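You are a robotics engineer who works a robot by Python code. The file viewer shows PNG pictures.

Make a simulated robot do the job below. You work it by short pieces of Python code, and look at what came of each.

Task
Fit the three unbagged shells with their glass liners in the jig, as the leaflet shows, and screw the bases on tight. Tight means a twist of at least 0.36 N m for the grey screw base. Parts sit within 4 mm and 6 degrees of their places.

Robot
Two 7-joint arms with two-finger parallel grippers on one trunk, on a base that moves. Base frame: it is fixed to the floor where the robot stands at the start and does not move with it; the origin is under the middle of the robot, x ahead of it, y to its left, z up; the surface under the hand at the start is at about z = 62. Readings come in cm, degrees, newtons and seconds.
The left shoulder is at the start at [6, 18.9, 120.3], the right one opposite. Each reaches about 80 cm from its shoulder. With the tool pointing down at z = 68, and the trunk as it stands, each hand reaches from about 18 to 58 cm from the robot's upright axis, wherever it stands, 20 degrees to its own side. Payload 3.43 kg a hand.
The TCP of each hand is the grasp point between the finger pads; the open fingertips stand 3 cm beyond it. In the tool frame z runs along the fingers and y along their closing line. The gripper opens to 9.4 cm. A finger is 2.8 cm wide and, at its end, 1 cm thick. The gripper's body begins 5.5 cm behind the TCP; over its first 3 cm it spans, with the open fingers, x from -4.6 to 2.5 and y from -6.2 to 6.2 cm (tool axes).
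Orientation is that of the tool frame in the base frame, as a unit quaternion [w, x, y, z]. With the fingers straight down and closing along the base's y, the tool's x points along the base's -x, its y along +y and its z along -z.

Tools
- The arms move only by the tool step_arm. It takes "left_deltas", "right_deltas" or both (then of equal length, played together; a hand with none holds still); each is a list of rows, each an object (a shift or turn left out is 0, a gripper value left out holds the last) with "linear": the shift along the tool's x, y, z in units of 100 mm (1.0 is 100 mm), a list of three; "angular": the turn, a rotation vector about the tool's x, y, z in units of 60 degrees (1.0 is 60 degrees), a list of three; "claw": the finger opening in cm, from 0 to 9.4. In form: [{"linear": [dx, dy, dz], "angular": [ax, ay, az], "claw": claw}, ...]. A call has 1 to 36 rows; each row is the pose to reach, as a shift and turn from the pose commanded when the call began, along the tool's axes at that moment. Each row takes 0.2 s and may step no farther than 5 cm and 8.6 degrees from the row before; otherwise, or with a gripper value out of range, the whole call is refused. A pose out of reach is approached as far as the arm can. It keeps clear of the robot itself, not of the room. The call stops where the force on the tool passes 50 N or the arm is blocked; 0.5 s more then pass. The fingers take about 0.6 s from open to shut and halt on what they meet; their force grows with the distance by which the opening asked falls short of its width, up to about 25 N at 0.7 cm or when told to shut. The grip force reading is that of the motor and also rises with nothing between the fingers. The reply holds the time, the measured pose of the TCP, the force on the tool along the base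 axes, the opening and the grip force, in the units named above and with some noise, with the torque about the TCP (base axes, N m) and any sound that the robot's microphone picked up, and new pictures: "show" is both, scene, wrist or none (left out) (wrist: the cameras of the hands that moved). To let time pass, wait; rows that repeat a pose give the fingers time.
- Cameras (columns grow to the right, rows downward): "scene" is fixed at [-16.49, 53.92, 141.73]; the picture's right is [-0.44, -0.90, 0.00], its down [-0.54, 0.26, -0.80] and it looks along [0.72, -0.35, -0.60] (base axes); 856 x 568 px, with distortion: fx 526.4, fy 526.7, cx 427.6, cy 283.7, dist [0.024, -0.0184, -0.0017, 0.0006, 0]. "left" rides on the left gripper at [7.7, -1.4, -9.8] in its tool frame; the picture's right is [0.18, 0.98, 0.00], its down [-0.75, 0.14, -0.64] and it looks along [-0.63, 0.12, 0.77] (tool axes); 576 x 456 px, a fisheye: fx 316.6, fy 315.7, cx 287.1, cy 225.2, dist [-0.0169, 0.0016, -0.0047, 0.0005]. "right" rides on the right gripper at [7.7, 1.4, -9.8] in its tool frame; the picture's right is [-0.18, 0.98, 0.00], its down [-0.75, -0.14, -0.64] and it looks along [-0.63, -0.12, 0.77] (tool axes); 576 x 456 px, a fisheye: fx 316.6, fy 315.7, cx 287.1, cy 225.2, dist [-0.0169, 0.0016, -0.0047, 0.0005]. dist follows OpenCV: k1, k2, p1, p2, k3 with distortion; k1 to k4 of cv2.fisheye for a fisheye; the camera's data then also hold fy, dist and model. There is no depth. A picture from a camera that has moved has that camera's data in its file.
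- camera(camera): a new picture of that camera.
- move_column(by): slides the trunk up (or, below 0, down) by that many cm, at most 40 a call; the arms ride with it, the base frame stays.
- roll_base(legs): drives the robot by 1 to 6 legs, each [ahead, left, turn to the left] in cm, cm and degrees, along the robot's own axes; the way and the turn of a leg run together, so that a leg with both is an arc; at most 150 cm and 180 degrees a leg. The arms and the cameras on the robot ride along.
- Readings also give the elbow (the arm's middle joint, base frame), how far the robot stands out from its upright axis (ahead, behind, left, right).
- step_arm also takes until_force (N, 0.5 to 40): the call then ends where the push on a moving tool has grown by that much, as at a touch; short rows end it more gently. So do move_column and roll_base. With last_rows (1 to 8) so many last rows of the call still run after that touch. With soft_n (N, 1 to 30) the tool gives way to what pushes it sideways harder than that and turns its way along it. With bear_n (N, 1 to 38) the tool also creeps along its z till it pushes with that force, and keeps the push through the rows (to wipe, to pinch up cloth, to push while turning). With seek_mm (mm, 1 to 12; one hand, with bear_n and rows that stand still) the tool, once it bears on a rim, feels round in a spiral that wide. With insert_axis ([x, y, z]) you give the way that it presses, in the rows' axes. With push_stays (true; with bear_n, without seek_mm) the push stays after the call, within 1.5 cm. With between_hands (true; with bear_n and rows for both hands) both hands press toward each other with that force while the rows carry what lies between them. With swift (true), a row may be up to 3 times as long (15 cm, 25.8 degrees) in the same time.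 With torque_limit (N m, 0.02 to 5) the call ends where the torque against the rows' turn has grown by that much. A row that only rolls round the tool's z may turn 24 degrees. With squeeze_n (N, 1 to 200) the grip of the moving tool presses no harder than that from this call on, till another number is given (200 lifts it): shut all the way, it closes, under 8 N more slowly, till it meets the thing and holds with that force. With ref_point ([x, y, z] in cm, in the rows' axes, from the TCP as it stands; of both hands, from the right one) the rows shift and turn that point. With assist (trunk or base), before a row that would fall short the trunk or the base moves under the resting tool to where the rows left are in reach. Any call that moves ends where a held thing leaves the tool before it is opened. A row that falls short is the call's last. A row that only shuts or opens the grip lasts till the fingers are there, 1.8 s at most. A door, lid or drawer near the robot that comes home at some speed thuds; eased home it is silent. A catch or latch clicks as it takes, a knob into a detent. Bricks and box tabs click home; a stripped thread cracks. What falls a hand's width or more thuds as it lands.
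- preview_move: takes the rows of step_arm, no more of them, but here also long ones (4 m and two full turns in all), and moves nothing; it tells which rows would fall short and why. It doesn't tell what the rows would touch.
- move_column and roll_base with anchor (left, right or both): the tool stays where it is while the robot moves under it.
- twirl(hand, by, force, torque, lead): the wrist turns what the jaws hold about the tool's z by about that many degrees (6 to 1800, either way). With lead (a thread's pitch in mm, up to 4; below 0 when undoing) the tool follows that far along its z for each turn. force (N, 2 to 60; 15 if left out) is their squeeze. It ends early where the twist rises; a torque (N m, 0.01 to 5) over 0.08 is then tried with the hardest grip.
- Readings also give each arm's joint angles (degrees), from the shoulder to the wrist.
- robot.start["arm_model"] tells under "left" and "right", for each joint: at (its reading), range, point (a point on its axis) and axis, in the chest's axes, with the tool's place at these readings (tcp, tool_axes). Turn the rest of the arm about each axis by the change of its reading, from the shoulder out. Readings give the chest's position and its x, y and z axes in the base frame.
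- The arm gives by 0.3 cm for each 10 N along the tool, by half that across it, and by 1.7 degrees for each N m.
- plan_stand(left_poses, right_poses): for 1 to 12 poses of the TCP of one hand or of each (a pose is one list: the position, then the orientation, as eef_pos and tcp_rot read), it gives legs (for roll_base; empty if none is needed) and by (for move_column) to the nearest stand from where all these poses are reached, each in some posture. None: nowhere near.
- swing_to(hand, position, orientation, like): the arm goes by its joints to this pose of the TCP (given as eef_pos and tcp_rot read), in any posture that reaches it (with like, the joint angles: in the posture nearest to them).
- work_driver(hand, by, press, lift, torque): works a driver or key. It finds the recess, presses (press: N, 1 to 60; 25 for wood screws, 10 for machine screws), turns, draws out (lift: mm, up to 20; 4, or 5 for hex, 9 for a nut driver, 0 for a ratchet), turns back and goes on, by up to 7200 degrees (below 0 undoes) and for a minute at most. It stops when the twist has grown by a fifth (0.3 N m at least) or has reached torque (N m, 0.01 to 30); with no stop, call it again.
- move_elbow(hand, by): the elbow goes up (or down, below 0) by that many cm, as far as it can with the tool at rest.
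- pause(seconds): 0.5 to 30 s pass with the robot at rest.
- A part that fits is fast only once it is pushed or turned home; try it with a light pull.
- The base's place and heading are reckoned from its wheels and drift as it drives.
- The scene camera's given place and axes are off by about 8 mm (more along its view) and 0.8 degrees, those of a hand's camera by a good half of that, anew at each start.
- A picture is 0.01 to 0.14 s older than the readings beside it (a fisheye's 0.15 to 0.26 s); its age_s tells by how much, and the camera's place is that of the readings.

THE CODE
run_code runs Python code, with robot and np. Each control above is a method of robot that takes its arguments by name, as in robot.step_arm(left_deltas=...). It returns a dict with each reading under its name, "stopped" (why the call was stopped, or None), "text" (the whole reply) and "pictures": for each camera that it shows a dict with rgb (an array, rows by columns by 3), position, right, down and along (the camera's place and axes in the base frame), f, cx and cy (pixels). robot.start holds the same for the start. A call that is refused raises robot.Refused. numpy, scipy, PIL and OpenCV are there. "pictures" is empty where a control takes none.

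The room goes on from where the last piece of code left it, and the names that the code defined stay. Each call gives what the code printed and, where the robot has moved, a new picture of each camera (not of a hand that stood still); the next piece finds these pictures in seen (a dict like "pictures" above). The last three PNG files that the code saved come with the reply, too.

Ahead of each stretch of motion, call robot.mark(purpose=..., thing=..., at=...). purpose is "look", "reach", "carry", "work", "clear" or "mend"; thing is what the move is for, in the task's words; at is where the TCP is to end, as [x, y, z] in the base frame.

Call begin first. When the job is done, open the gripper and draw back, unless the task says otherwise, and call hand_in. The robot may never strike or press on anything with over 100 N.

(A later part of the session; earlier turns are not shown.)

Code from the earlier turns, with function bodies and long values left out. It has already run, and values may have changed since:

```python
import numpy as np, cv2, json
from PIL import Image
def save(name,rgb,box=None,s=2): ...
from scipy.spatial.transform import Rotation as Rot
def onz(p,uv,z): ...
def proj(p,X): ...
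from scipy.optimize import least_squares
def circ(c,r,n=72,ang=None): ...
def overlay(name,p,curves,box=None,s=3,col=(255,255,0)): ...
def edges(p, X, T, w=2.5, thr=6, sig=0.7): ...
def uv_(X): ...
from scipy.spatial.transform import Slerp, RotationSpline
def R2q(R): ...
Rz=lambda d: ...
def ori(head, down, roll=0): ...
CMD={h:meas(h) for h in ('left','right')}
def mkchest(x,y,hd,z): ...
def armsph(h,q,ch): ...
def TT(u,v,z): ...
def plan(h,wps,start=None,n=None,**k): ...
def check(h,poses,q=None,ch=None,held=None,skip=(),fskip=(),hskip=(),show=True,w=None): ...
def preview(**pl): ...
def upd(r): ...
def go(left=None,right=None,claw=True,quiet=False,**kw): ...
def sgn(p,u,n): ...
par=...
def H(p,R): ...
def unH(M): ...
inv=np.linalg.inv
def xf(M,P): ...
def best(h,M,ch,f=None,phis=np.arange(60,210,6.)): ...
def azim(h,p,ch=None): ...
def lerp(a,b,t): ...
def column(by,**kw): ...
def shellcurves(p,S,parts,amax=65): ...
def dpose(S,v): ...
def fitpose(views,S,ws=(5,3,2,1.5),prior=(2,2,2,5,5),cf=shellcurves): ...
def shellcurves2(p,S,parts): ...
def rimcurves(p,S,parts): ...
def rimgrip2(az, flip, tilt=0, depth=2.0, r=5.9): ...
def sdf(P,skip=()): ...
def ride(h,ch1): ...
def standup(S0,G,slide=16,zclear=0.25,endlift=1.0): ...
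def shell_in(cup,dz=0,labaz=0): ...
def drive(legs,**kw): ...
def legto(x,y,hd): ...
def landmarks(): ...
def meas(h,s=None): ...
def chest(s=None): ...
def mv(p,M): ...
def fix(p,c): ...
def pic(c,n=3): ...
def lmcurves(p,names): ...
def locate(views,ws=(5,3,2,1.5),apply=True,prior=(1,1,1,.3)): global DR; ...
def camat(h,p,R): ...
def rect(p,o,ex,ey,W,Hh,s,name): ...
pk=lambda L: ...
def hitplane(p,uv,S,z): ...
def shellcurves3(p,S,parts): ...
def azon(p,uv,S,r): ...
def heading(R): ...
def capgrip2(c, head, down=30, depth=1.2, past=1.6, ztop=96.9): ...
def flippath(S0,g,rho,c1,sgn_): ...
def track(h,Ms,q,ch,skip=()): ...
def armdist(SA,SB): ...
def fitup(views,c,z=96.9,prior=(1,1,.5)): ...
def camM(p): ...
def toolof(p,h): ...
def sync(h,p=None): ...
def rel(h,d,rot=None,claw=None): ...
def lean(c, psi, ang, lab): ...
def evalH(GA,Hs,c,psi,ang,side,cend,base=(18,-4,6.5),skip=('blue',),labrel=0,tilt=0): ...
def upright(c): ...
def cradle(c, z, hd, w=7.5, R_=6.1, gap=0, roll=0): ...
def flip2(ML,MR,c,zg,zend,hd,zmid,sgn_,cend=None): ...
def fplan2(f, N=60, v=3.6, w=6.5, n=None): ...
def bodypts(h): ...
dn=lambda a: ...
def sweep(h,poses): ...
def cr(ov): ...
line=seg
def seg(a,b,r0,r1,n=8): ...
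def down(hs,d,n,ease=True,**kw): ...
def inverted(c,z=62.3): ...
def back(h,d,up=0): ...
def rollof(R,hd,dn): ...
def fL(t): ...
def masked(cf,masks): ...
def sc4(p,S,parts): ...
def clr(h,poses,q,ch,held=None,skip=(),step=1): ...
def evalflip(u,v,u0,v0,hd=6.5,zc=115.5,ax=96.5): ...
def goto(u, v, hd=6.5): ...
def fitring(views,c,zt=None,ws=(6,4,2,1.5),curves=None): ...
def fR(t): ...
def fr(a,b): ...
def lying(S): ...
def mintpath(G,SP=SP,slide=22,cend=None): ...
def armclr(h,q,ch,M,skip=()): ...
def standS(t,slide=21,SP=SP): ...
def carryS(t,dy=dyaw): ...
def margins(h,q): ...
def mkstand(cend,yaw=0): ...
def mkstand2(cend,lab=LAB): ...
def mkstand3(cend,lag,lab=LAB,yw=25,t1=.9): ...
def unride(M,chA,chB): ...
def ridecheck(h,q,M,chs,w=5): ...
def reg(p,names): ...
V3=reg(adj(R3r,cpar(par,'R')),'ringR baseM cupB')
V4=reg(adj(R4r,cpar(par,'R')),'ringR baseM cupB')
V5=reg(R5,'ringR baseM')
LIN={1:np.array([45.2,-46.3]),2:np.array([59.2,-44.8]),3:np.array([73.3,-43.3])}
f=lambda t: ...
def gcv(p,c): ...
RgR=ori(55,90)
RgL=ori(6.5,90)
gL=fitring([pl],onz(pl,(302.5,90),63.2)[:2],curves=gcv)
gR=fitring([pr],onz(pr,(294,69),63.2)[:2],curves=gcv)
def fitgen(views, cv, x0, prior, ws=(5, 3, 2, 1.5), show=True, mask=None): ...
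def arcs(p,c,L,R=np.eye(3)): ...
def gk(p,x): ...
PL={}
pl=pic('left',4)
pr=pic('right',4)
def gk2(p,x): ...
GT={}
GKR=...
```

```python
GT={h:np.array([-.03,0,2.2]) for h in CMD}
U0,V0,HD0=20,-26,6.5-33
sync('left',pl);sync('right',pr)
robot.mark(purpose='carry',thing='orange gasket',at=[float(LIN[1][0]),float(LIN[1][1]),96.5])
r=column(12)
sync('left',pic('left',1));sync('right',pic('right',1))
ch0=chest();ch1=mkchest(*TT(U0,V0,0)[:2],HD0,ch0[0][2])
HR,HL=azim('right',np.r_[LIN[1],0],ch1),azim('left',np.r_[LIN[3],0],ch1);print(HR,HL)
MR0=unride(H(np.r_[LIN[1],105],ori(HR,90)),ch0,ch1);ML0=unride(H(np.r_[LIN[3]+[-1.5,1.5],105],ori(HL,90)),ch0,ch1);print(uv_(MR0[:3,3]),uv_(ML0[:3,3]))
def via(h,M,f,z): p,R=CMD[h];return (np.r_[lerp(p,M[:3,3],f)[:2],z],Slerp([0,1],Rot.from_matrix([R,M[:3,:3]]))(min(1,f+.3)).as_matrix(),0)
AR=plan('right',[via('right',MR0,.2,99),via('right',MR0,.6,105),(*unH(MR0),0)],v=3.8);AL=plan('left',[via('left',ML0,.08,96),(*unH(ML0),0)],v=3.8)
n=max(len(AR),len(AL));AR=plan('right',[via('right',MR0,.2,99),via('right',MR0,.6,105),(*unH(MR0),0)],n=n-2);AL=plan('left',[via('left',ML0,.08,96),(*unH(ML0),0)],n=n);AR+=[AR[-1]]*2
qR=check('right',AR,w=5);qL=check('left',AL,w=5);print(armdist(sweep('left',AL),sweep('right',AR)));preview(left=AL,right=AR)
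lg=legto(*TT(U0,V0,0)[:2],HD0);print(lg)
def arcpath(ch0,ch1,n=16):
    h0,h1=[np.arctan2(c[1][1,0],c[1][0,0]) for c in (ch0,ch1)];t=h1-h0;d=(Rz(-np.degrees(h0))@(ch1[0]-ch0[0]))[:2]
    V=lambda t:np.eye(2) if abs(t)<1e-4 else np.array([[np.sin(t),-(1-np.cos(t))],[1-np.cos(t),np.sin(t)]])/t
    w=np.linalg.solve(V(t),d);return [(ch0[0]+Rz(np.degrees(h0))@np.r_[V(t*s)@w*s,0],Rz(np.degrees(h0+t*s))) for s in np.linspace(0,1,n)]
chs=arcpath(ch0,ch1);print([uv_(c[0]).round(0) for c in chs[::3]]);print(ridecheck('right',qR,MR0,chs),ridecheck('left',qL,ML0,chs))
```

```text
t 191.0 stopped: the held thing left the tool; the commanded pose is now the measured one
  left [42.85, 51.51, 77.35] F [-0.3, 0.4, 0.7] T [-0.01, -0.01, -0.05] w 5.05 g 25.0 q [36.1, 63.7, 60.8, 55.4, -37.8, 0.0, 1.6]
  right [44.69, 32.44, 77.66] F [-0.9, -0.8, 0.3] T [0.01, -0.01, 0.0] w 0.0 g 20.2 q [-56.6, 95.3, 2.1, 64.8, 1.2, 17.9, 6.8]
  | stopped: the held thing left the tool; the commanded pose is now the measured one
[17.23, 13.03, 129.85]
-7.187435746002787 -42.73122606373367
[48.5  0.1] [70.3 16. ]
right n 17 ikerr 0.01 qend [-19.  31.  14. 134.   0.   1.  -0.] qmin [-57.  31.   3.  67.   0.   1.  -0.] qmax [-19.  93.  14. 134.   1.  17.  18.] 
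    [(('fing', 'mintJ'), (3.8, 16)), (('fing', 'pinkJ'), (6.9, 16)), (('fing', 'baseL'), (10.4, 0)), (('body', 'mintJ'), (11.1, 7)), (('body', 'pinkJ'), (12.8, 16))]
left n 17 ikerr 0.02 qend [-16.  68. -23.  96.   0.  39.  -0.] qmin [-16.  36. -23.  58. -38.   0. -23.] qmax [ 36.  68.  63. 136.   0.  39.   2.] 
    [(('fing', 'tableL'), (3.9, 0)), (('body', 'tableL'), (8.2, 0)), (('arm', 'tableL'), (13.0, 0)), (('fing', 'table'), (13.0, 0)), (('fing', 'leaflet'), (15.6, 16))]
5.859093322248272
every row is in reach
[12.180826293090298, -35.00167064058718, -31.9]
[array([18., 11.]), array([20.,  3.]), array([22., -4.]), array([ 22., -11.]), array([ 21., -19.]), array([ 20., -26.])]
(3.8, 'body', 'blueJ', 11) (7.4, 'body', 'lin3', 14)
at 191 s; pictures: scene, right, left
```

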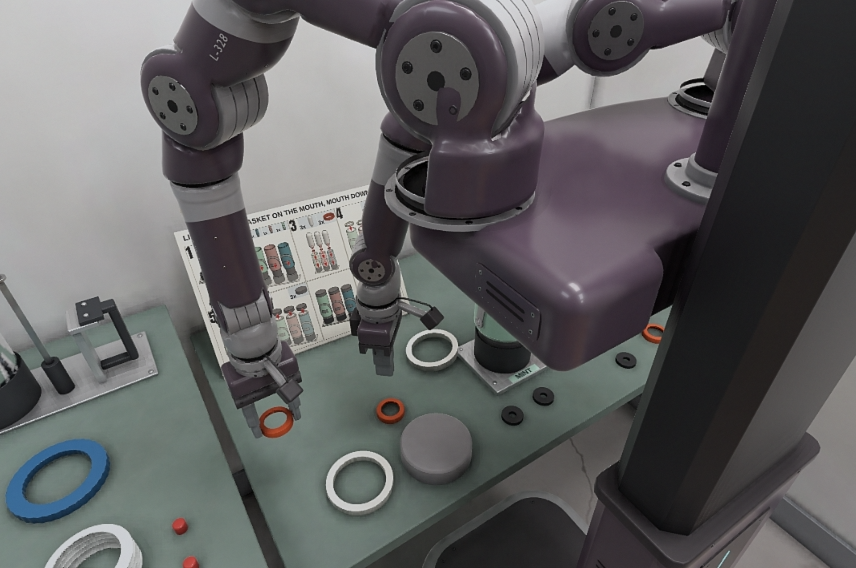

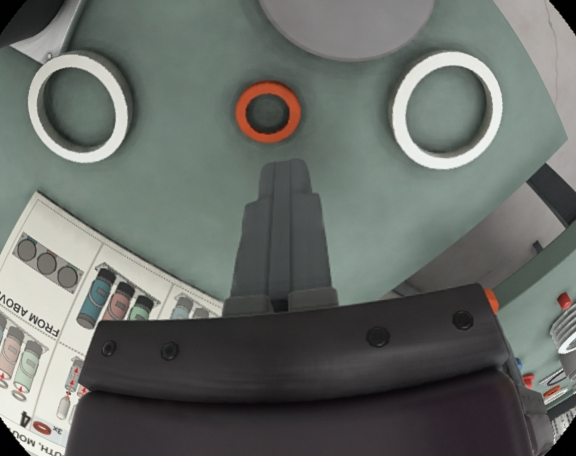

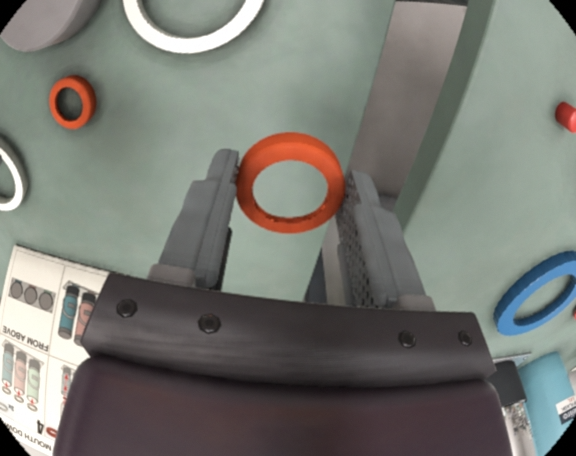

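```python
pl=pic('left',8);pr=pic('right',8);ps=pic('scene',8);sync('left',pl);sync('right',pr)
a=Image.fromarray(pr['rgb']).crop((218,62,318,162)).resize((800,800),Image.BICUBIC);b=Image.fromarray(pl['rgb']).crop((25,55,125,155)).resize((800,800),Image.BICUBIC)
Image.fromarray(np.hstack([np.array(a),np.array(b)])).save('a.png')
a=Image.fromarray(ps['rgb']).crop((240,385,420,455)).resize((1800,700),Image.BICUBIC).save('b.png')
save('c.png',pl['rgb'],(200,120,380,260),8)
```

```text
at 191 s; pictures: a.png, b.png, c.png
```

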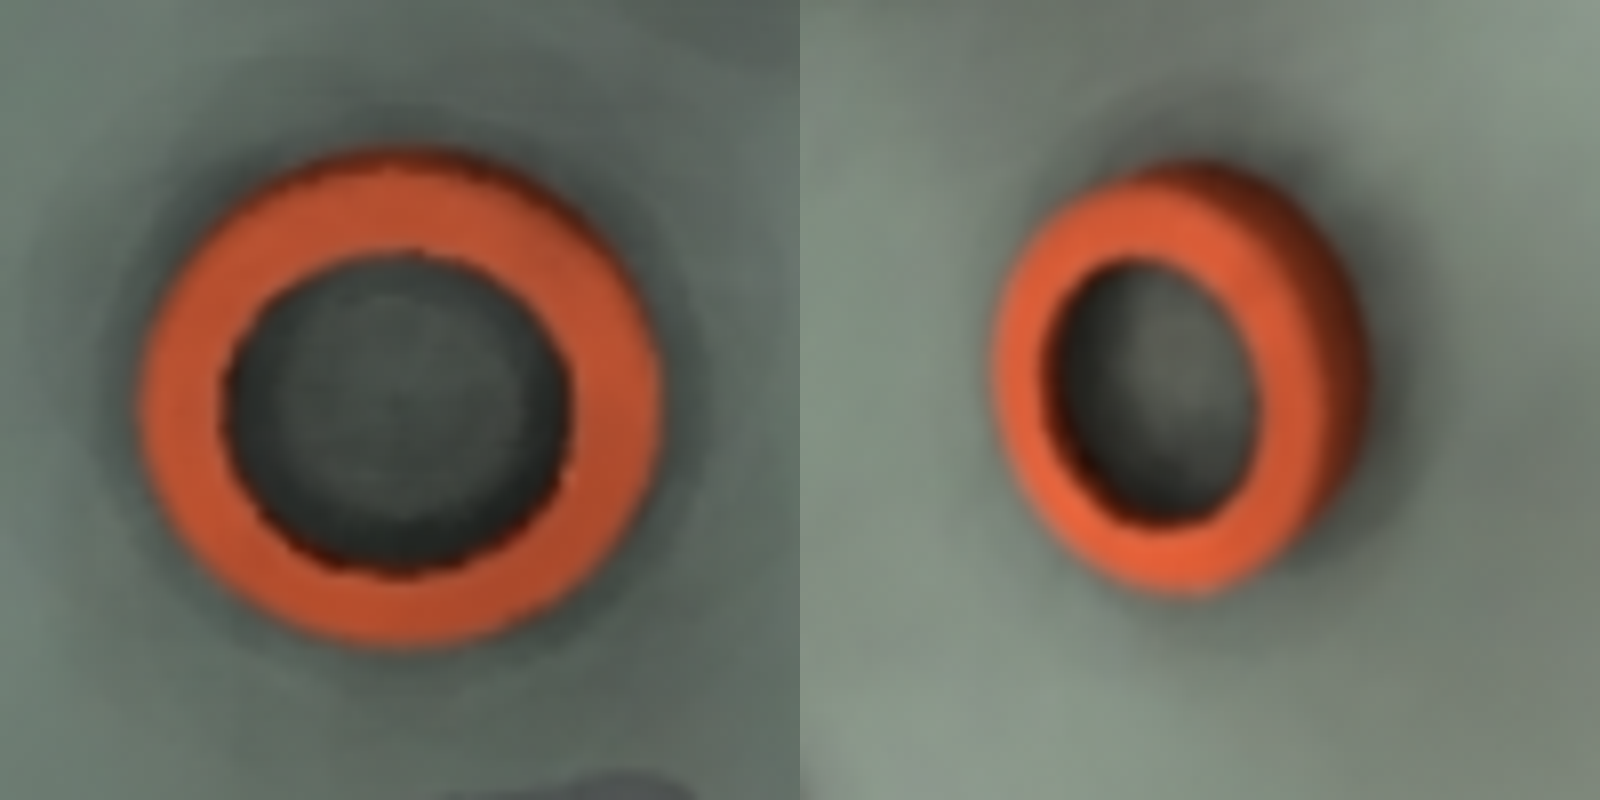

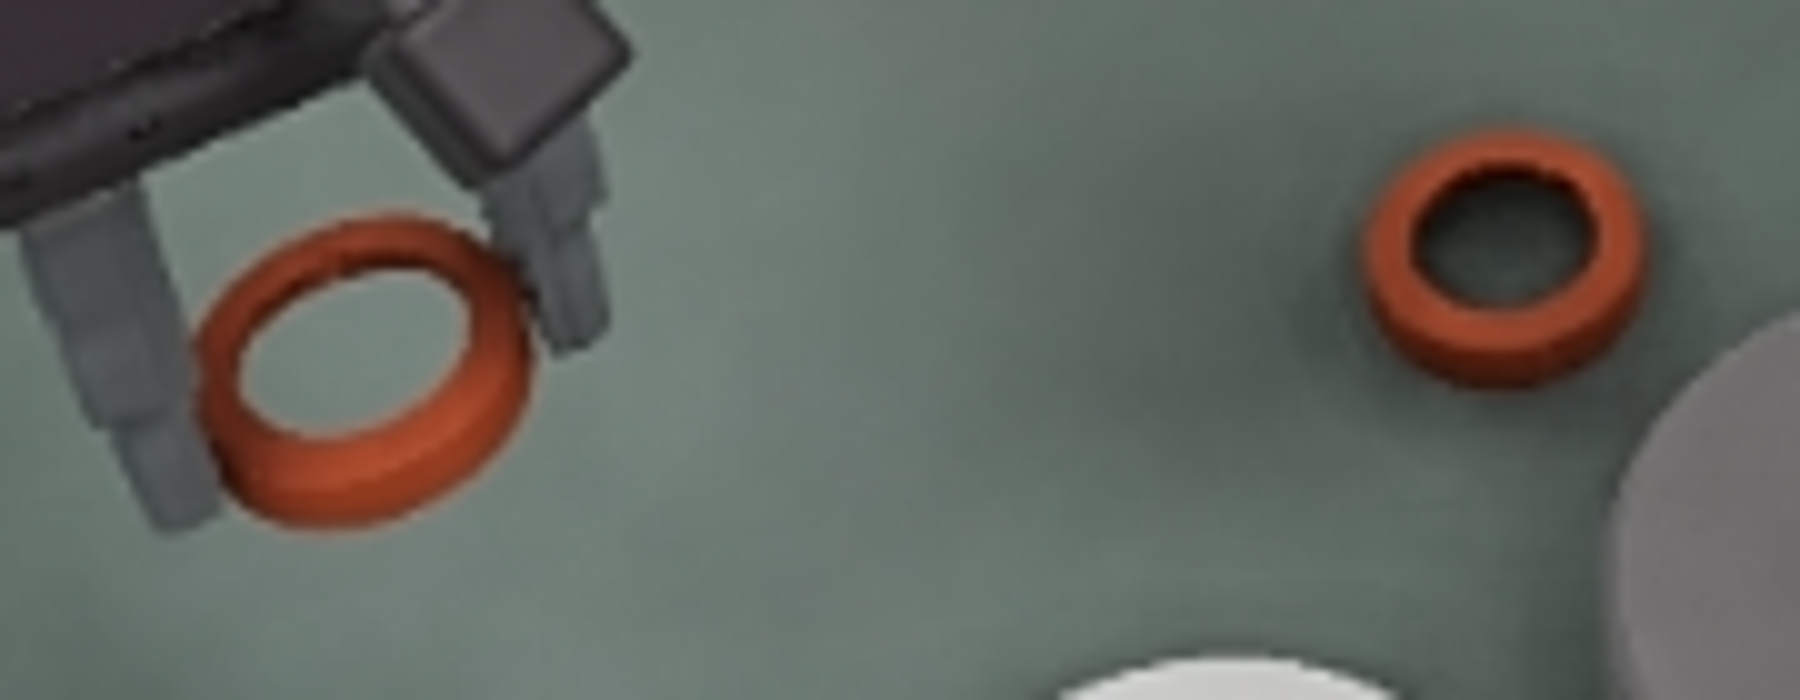

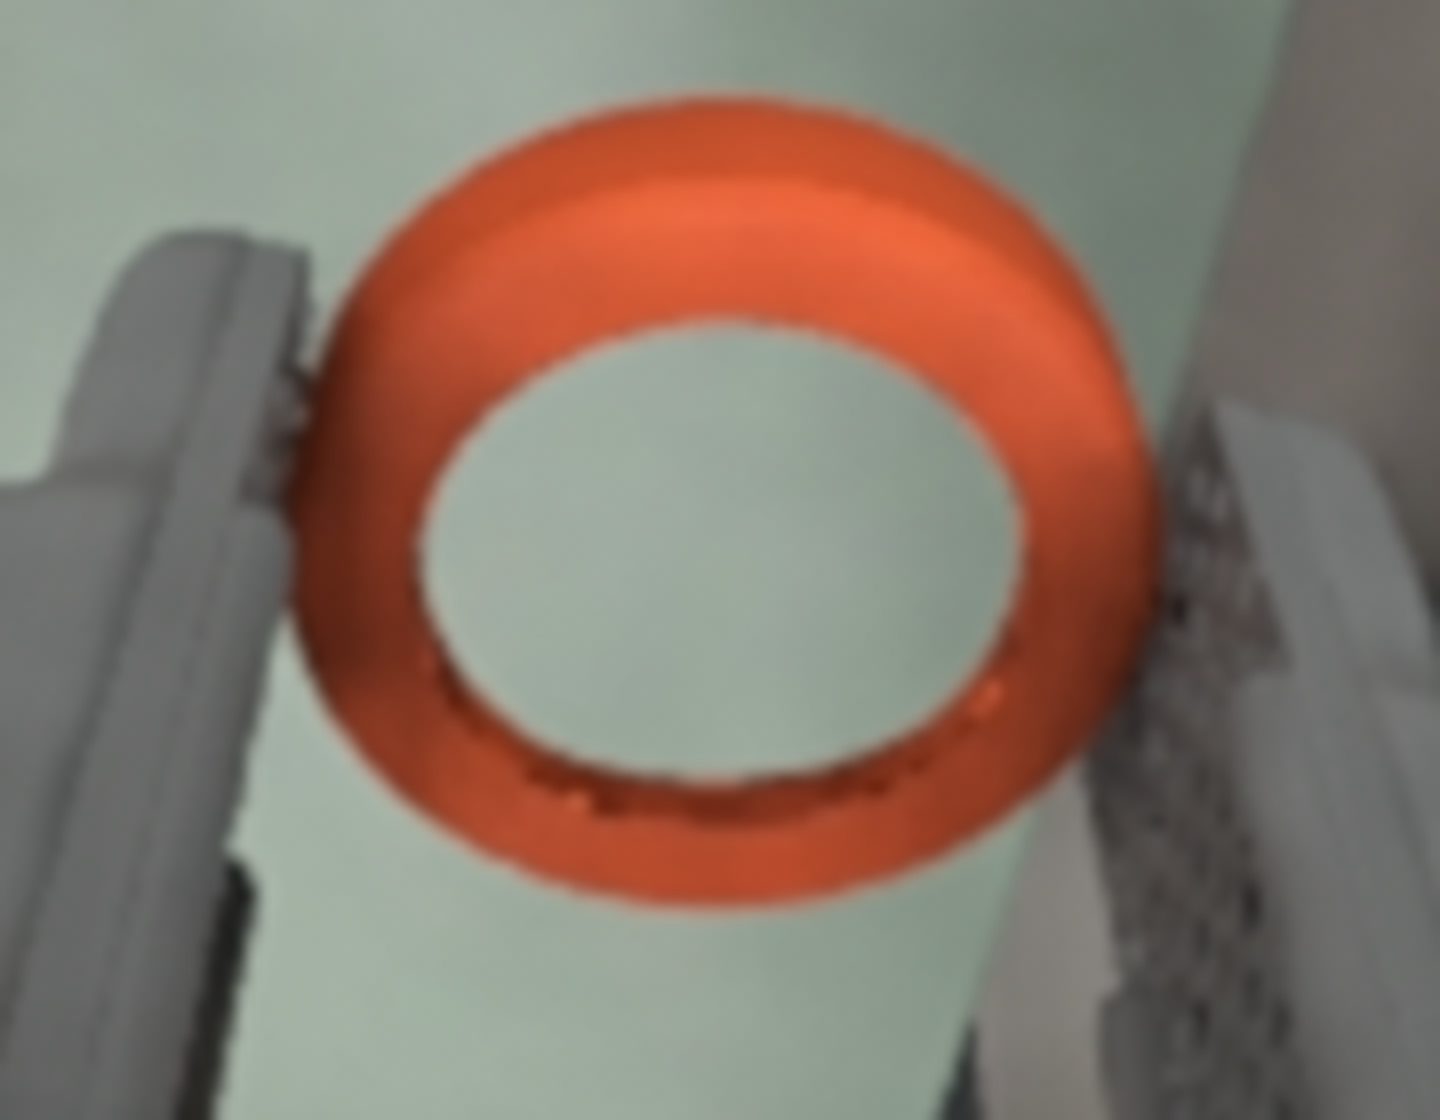

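```python
eb0=par['eb']
def gk3(p,x): return arcs(p,x[:3],[(x[3],0,'f',85),(x[4],0,'n',75)])
c=onz(pr,(268,113),63.5)
for eb in (eb0,0):
    par['eb']=eb
    x=fitgen([pr,pl],gk3,[*c,2.5,1.72],[2,2,2,.3,.3]);x=fitgen([pr,pl,ps],gk3,x,[2,2,2,.3,.3])
    M=toolof(pl,'left');GKR=M[:3,:3]@np.diag([1,-1,-1.])
    for R_ in (2.47,2.53):
        y=fitgen([pl],gk2,[*xf(M,[[0,0,2.3]])[0],R_,1.72],[.5,.5,.5,.001,.1],show=False);print('  eb',eb,'R',R_,xf(inv(M),[y[:3]])[0].round(2),y[3:].round(2))
par['eb']=eb0
M=toolof(pl,'left');F=xf(M,np.vstack([[[a,s*2.52,z] for a in (-1.4,1.4) for z in np.arange(0,3.01,.25)] for s in (-1,1)]))
overlay('a.png',ps,[F,xf(M,circ((0,0,2.2),2.5)),xf(M,circ((0,0,2.2),1.72))],(240,390,320,450),16)
overlay('b.png',pl,[F],(200,120,380,260),6)
```

```text
fit [45.63 31.61 63.2   2.58  1.67] cost 0.16 111
fit [45.62 31.59 63.16  2.59  1.66] cost 0.31 163
  eb -0.8065322518417705 R 2.47 [-0.21  0.05  2.45] [2.47 1.79]
  eb -0.8065322518417705 R 2.53 [-0.37  0.08  2.71] [2.53 1.82]
fit [45.63 31.61 63.21  2.57  1.7 ] cost 0.16 111
fit [45.62 31.59 63.17  2.59  1.68] cost 0.31 164
  eb 0 R 2.47 [-0.18  0.04  2.41] [2.47 1.78]
  eb 0 R 2.53 [-0.33  0.07  2.66] [2.53 1.81]
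at 191 s; pictures: a.png, b.png
```

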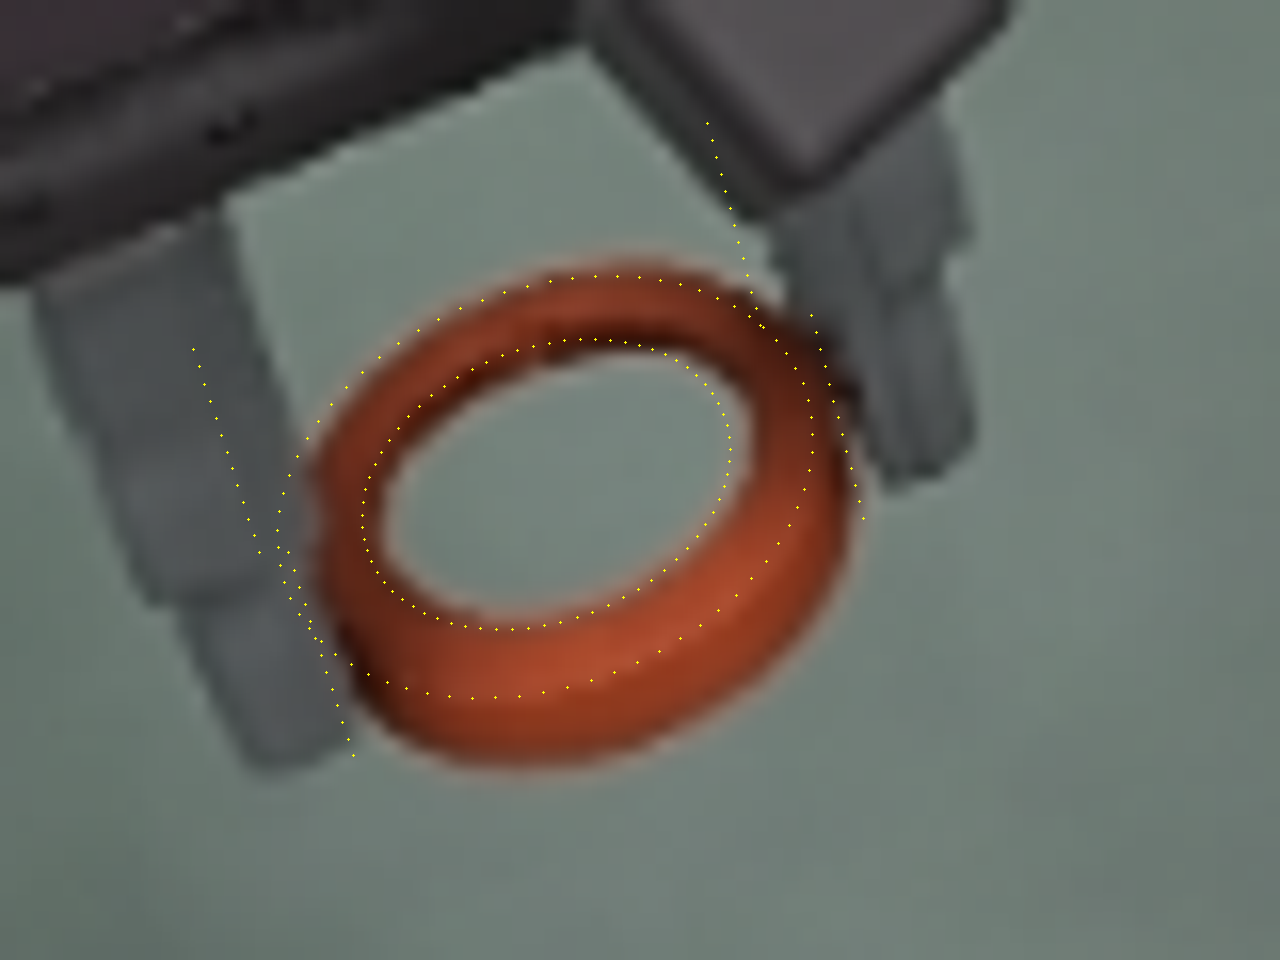

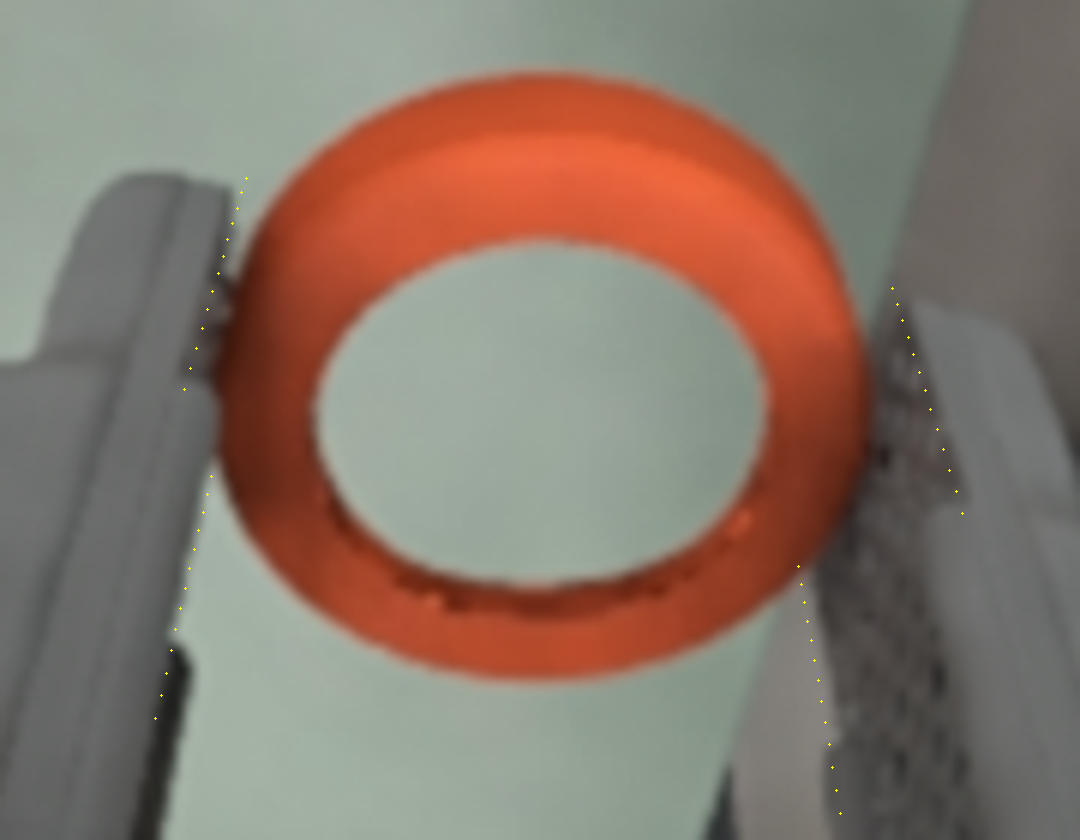

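```python
gR=x[:2].copy();RGK=2.58
robot.mark(purpose='mend',thing='orange gasket',at=[float(gR[0]),float(gR[1]),65.1])
p,R=CMD['right'];r=go(right=[(np.r_[lerp(p[:2],gR,s),p[2]-.3*s],RgR,6.8) for s in (.4,.8,1)],quiet=True)
r=column(-11)
pl=pic('left',4);pr=pic('right',4);sync('left',pl);sync('right',pr)
xR=fitgen([pr],gk3,[*gR,63.2,RGK,1.7],[1,1,1,.005,.1]);print(xf(inv(toolof(pr,'right')),[xR[:3]]).round(2))
```

```text
t 194.0 stopped: None
  left [42.88, 51.64, 66.46] F [0.1, 0.3, -0.4] T [0.04, 0.02, -0.02] w 5.05 g 25.4 q [36.2, 63.3, 60.9, 55.7, -38.0, 0.0, 1.7]
  right [46.1, 31.54, 66.45] F [-0.9, -0.1, 0.2] T [0.02, 0.01, 0.0] w 6.74 g 0.0 q [-54.7, 95.9, 1.0, 65.8, -0.2, 17.0, 6.3]
[17.04, 13.03, 118.73]
fit [45.82 31.85 63.17  2.58  1.76] cost 0.08 58
[[-0.35 -0.04  3.42]]
at 194 s; pictures: scene, right, left
```

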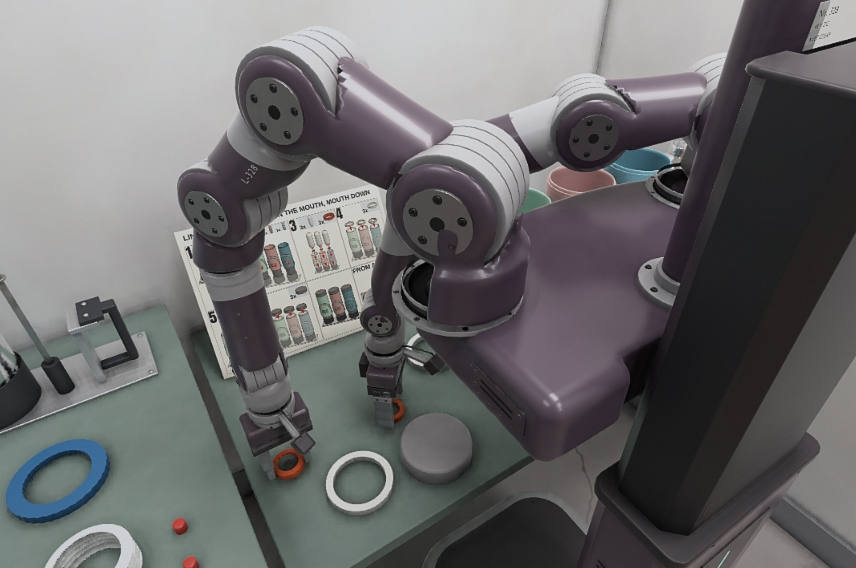

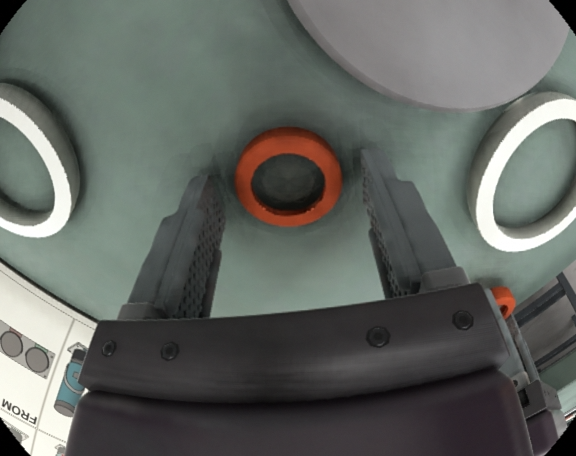

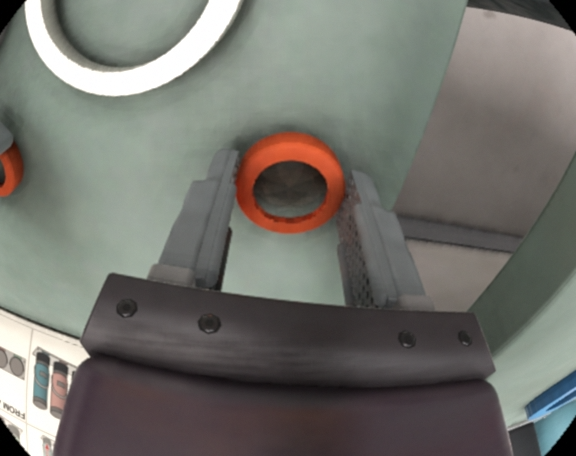

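```python
pL_,_=CMD['left'];pR_,_=CMD['right'];tR=np.r_[xR[:2],pR_[2]];fwd=-RgL[:,0]*.42
AL=[(pL_-[0,0,.5],RgL,0),(pL_-[0,0,.85],RgL,0),(pL_-[0,0,.85],RgL,0),(pL_-[0,0,.85],RgL,6.3),(pL_-[0,0,.9]+fwd,RgL,6.3)]
AR=[(lerp(pR_,tR,min(1,s*2))-[0,0,.9*s],RgR,6.8) for s in (.2,.4,.6,.8,1)]
r=go(left=AL,right=AR,quiet=True)
r=down(('left',),1.4,8,ease=False,until_force=3);zl=meas('left')[0][2]
r=down(('right',),1.4,8,ease=False,until_force=3);zr=meas('right')[0][2]
pl=pic('left',3);pr=pic('right',3)
for h,p in (('left',pl),('right',pr)):
    M=toolof(p,h);y=fitgen([p],gk3,[*xf(M,[[0,0,2]])[0],RGK,1.74],[1,1,1,.005,.1]);print(h,xf(inv(M),[y[:3]]).round(2))
```

```text
t 196.9 stopped: stopped in row 5 (left hand): the force on the tool changed by as much as was asked; the commanded pose now lies on the row's line, as far along as the tool got
  left [43.37, 51.52, 64.99] F [1.5, -0.3, 0.2] T [0.01, -0.07, 0.03] w 6.34 g 0.0 q [35.4, 67.5, 59.1, 52.8, -37.5, 0.2, 1.9]
  | left joints allow a turn about the tool's z of: [300.0, -360.0]
  | stopped in row 5 (left hand): the force on the tool changed by as much as was asked; the commanded pose now lies on the row's line, as far along as the tool got
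t 198.3 stopped: stopped in row 5 (right hand): the force on the tool changed by as much as was asked; the commanded pose now lies on the row's line, as far along as the tool got
  right [46.42, 31.81, 64.99] F [-0.1, -0.8, 0.6] T [0.04, -0.01, -0.01] w 6.74 g 0.1 q [-54.2, 99.6, 0.1, 61.3, 1.3, 18.9, 4.4]
  | right joints allow a turn about the tool's z of: [170.0, -170.0]
  | stopped in row 5 (right hand): the force on the tool changed by as much as was asked; the commanded pose now lies on the row's line, as far along as the tool got
fit [42.25 51.61 62.94  2.58  1.74] cost 0.12 58
left [[0.15 0.1  2.11]]
fit [45.77 31.86 63.11  2.58  1.75] cost 0.11 58
right [[0.04 0.1  2.1 ]]
at 198 s; pictures: scene, right, left
```

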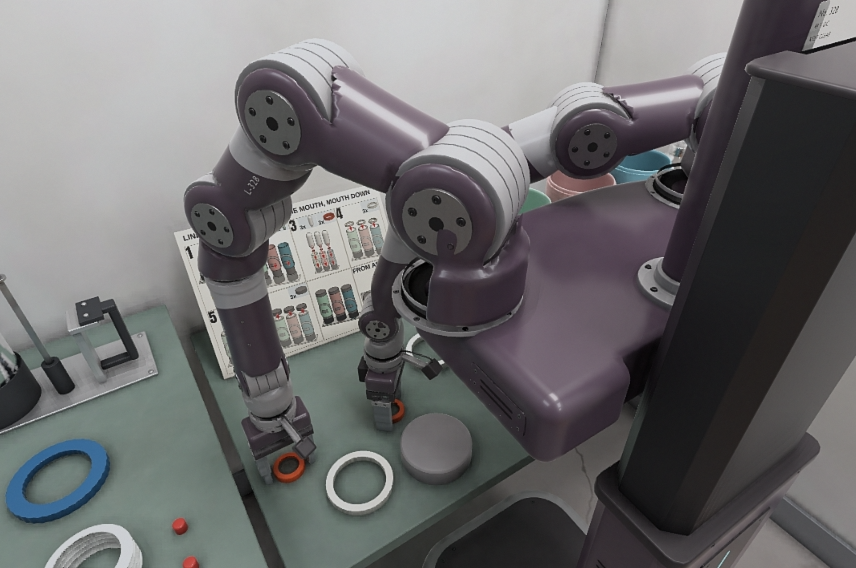

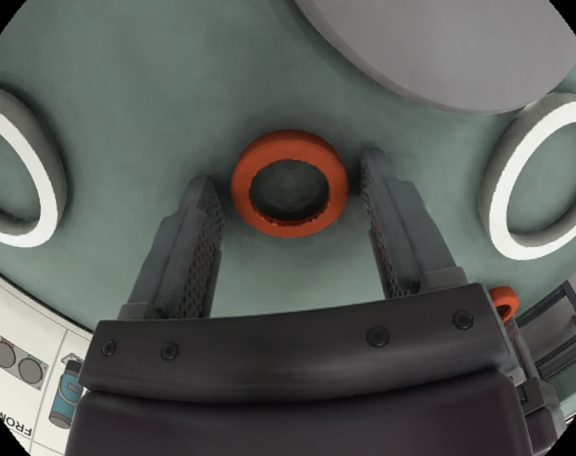

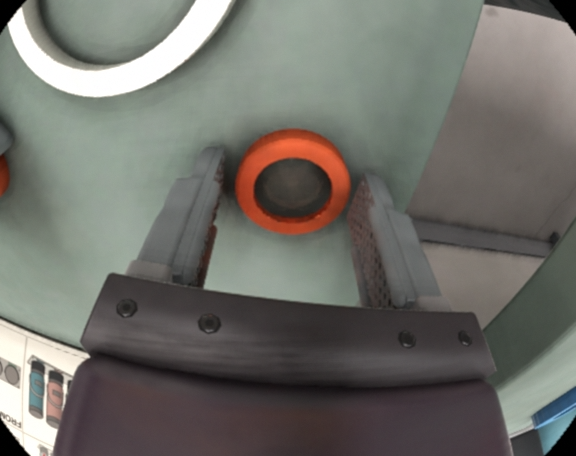

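```python
sync('left',pl);sync('right',pr)
r=go(left=[(*CMD['left'],0)]*2,right=[(*CMD['right'],0)]*2,quiet=True);print(r['left_width'],r['right_width'])
robot.mark(purpose='carry',thing='orange gasket',at=[float(LIN[1][0]),float(LIN[1][1]),96.5])
r=column(11.5)
pl=pic('left',4);pr=pic('right',4);sync('left',pl);sync('right',pr)
for h,p in (('left',pl),('right',pr)):
    M=toolof(p,h);y=fitgen([p],lambda p,x:arcs(p,x[:3],[(x[3],0,'f',60),(x[4],0,'n',75)]),[*xf(M,[[0,0,2.1]])[0],RGK,1.76],[1,1,1,.005,.1]);GT[h]=xf(inv(M),[y[:3]])[0];print(h,GT[h].round(2))
ch0=chest();ch1=mkchest(*TT(U0,V0,0)[:2],HD0,ch0[0][2])
MR0=unride(H(np.r_[LIN[1],105],ori(HR,90)),ch0,ch1);ML0=unride(H(np.r_[LIN[3]+[-1.5,1.5],105],ori(HL,90)),ch0,ch1)
n=18;AR=plan('right',[via('right',MR0,.2,99),via('right',MR0,.6,105),(*unH(MR0),0)],n=n-2);AL=plan('left',[via('left',ML0,.08,96),(*unH(ML0),0)],n=n);AR+=[AR[-1]]*2
qR=check('right',AR,w=5);qL=check('left',AL,w=5);print(armdist(sweep('left',AL),sweep('right',AR)));preview(left=AL,right=AR)
```

```text
5.02 4.99
t 201.3 stopped: None
  left [43.33, 51.51, 76.37] F [-0.1, 1.1, -0.3] T [0.01, -0.04, -0.02] w 4.99 g 24.9 q [35.5, 67.0, 59.4, 52.9, -36.9, 0.3, 1.2]
  right [46.46, 31.81, 76.5] F [0.3, 0.7, -0.5] T [0.01, -0.03, -0.01] w 4.99 g 25.3 q [-54.2, 98.9, 0.9, 61.1, 1.4, 19.2, 4.3]
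[17.08, 13.03, 130.01]
fit [42.51 51.69 74.15  2.58  1.85] cost 0.11 50
left [-0.05  0.1   2.38]
fit [46.19 31.93 74.24  2.58  1.87] cost 0.22 50
right [-0.3  -0.08  2.38]
right n 18 ikerr 0.01 qend [-19.  31.  14. 134.   0.   1.  -0.] qmin [-54.  31.   1.  63.   0.   1.  -0.] qmax [-19.  96.  14. 134.   2.  19.  16.] 
    [(('fing', 'mintJ'), (3.8, 17)), (('fing', 'pinkJ'), (6.9, 17)), (('fing', 'baseL'), (9.7, 0)), (('body', 'mintJ'), (10.7, 7)), (('fing', 'table'), (12.0, 0))]
left n 18 ikerr 0.02 qend [-16.  68. -23.  96.   0.  38.  -0.] qmin [-16.  37. -23.  55. -37.   0. -21.] qmax [ 35.  68.  62. 134.   0.  38.   1.] 
    [(('fing', 'tableL'), (3.5, 0)), (('body', 'tableL'), (7.3, 0)), (('fing', 'table'), (12.0, 0)), (('arm', 'tableL'), (12.1, 0)), (('fing', 'leaflet'), (15.7, 17))]
6.359154741313894
every row is in reach
at 201 s; pictures: scene, right, left
```

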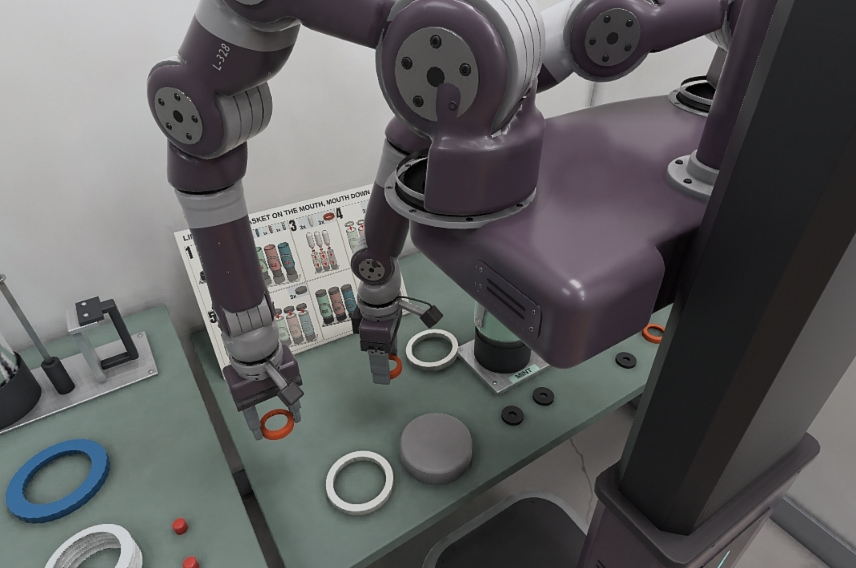

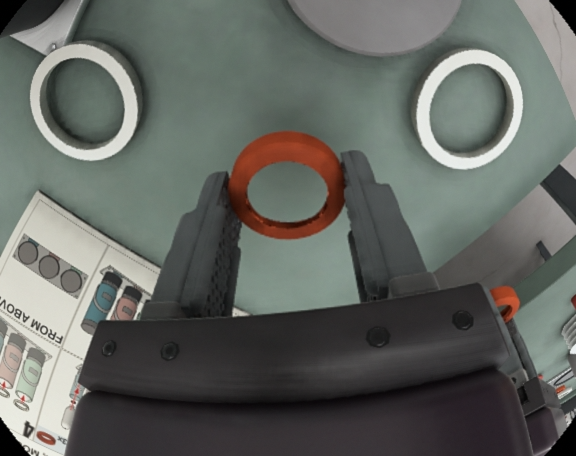

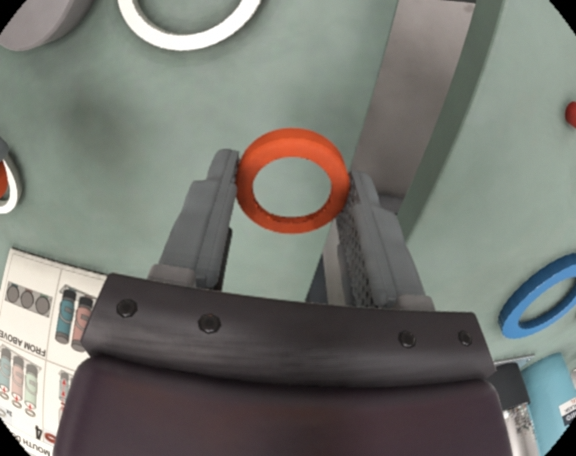

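```python
GT={'left':np.array([.12,0,2.15]),'right':np.array([-.04,0,2.15])}
r=go(left=AL,right=AR)
assert not r['stopped']
r=goto(U0,V0,HD0)
r=robot.pause(seconds=.5);upd(r)
pl=pic('left',6);pr=pic('right',6)
```

```text
t 206.3 stopped: None
  left [68.04, 23.24, 105.02] F [0.1, 0.4, -1.0] T [-0.01, 0.01, -0.01] w 4.99 g 25.3 q [-16.3, 65.0, -17.5, 95.5, 0.1, 36.7, 0.2]
  right [47.89, 5.35, 104.73] F [0.1, -0.4, 1.4] T [0.02, 0.0, -0.04] w 5.0 g 25.3 q [-19.6, 27.7, 19.9, 131.7, 2.6, 0.4, -2.4]
  | left joints allow a turn about the tool's z of: [170.0, -170.0]
  | right joints allow a turn about the tool's z of: [330.0, -330.0]
t 209.2 stopped: None
  left [69.85, -43.54, 104.84] F [-1.0, -0.2, -0.1] T [0.03, 0.0, 0.02] w 4.99 g 25.3 q [-16.2, 65.0, -17.4, 95.4, 0.1, 36.8, -0.3]
  right [43.02, -47.16, 104.57] F [0.4, 0.1, 0.5] T [0.01, 0.02, 0.02] w 5.0 g 25.0 q [-19.5, 27.7, 20.0, 131.7, 2.6, 0.4, -2.4]
[21.68, -23.22, -28.3] [21.92, -23.79, 130.16] [57.0, 25.9, 26.9, 27.4]
at 210 s; pictures: scene, right, left
```

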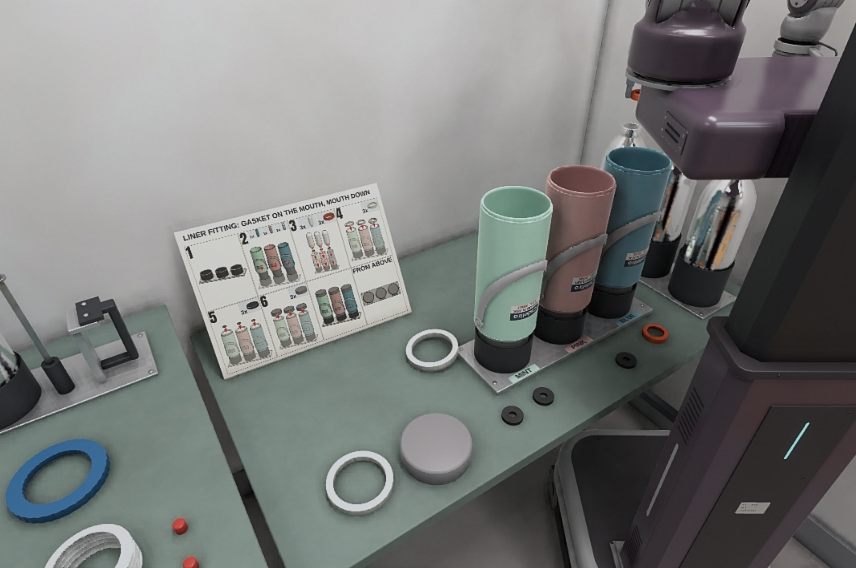

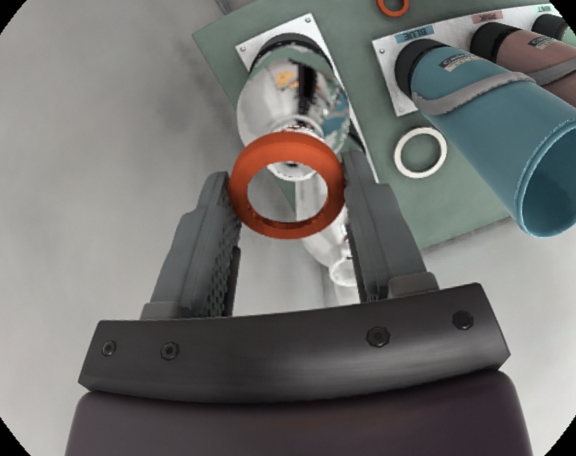

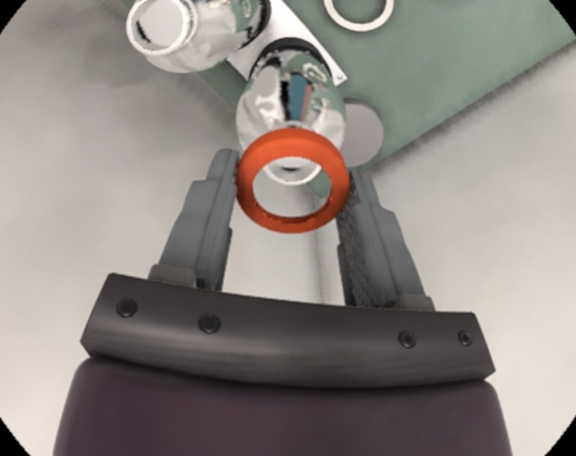

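```python
v=locate([(pr,'ringR cupB g3'),(pl,'ringR baseR')],ws=(9,6,4,2,1.5))
pl=pic('left',6);pr=pic('right',6);ps=pic('scene',6);sync('left',pl);sync('right',pr)
print(CMD['left'][0],CMD['right'][0])
def mouth(p,x): return arcs(p,x[:3],[(x[3],0,'f',88),(x[4],0,'n',80),(x[4],0,'f',80)])
x2=fitgen([V3,V4,V5,pl],mouth,[59.2,-44.8,94.1,2.2,1.85],[1,1,1,.3,.3],ws=(6,4,2,1.5))
for p in (V3,V4,V5,pl): fitgen([p],mouth,x2,[1,1,1,.003,.05])
T_=[]
for p in (V3,V4,V5,pl):
    c=proj(p,x2[:3]).round().astype(int).ravel();c=np.maximum(c,50);overlay('t.png',p,[mouth(p,x2)[0]],(c[0]-50,c[1]-50,c[0]+50,c[1]+50),4.5);T_.append(np.array(Image.open('t.png')))
Image.fromarray(np.hstack(T_)).save('a.png')
Image.fromarray(np.hstack([pl['rgb'][90:245,215:370],pr['rgb'][90:245,215:370]])).resize((1800,900),Image.BICUBIC).save('b.png')
```

```text
drift x,y,yaw,z [-0.21  0.66  0.14  0.16] cost/pt 0.31 178
[ 70.58681277 -42.24094628 104.8063126 ] [ 43.70308677 -46.34029632 104.84445898]
fit [ 59.25 -44.73  94.58   2.4    2.06] cost 0.61 224
fit [ 59.71 -45.5   93.39   2.4    2.34] cost 0.64 84
fit [ 59.96 -45.85  93.05   2.4    1.99] cost 0.30 85
fit [ 59.26 -45.    93.54   2.4    2.04] cost 0.47 71
fit [ 59.12 -45.34  93.36   2.4    2.36] cost 0.82 66
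at 210 s; pictures: t.png, a.png, b.png
```

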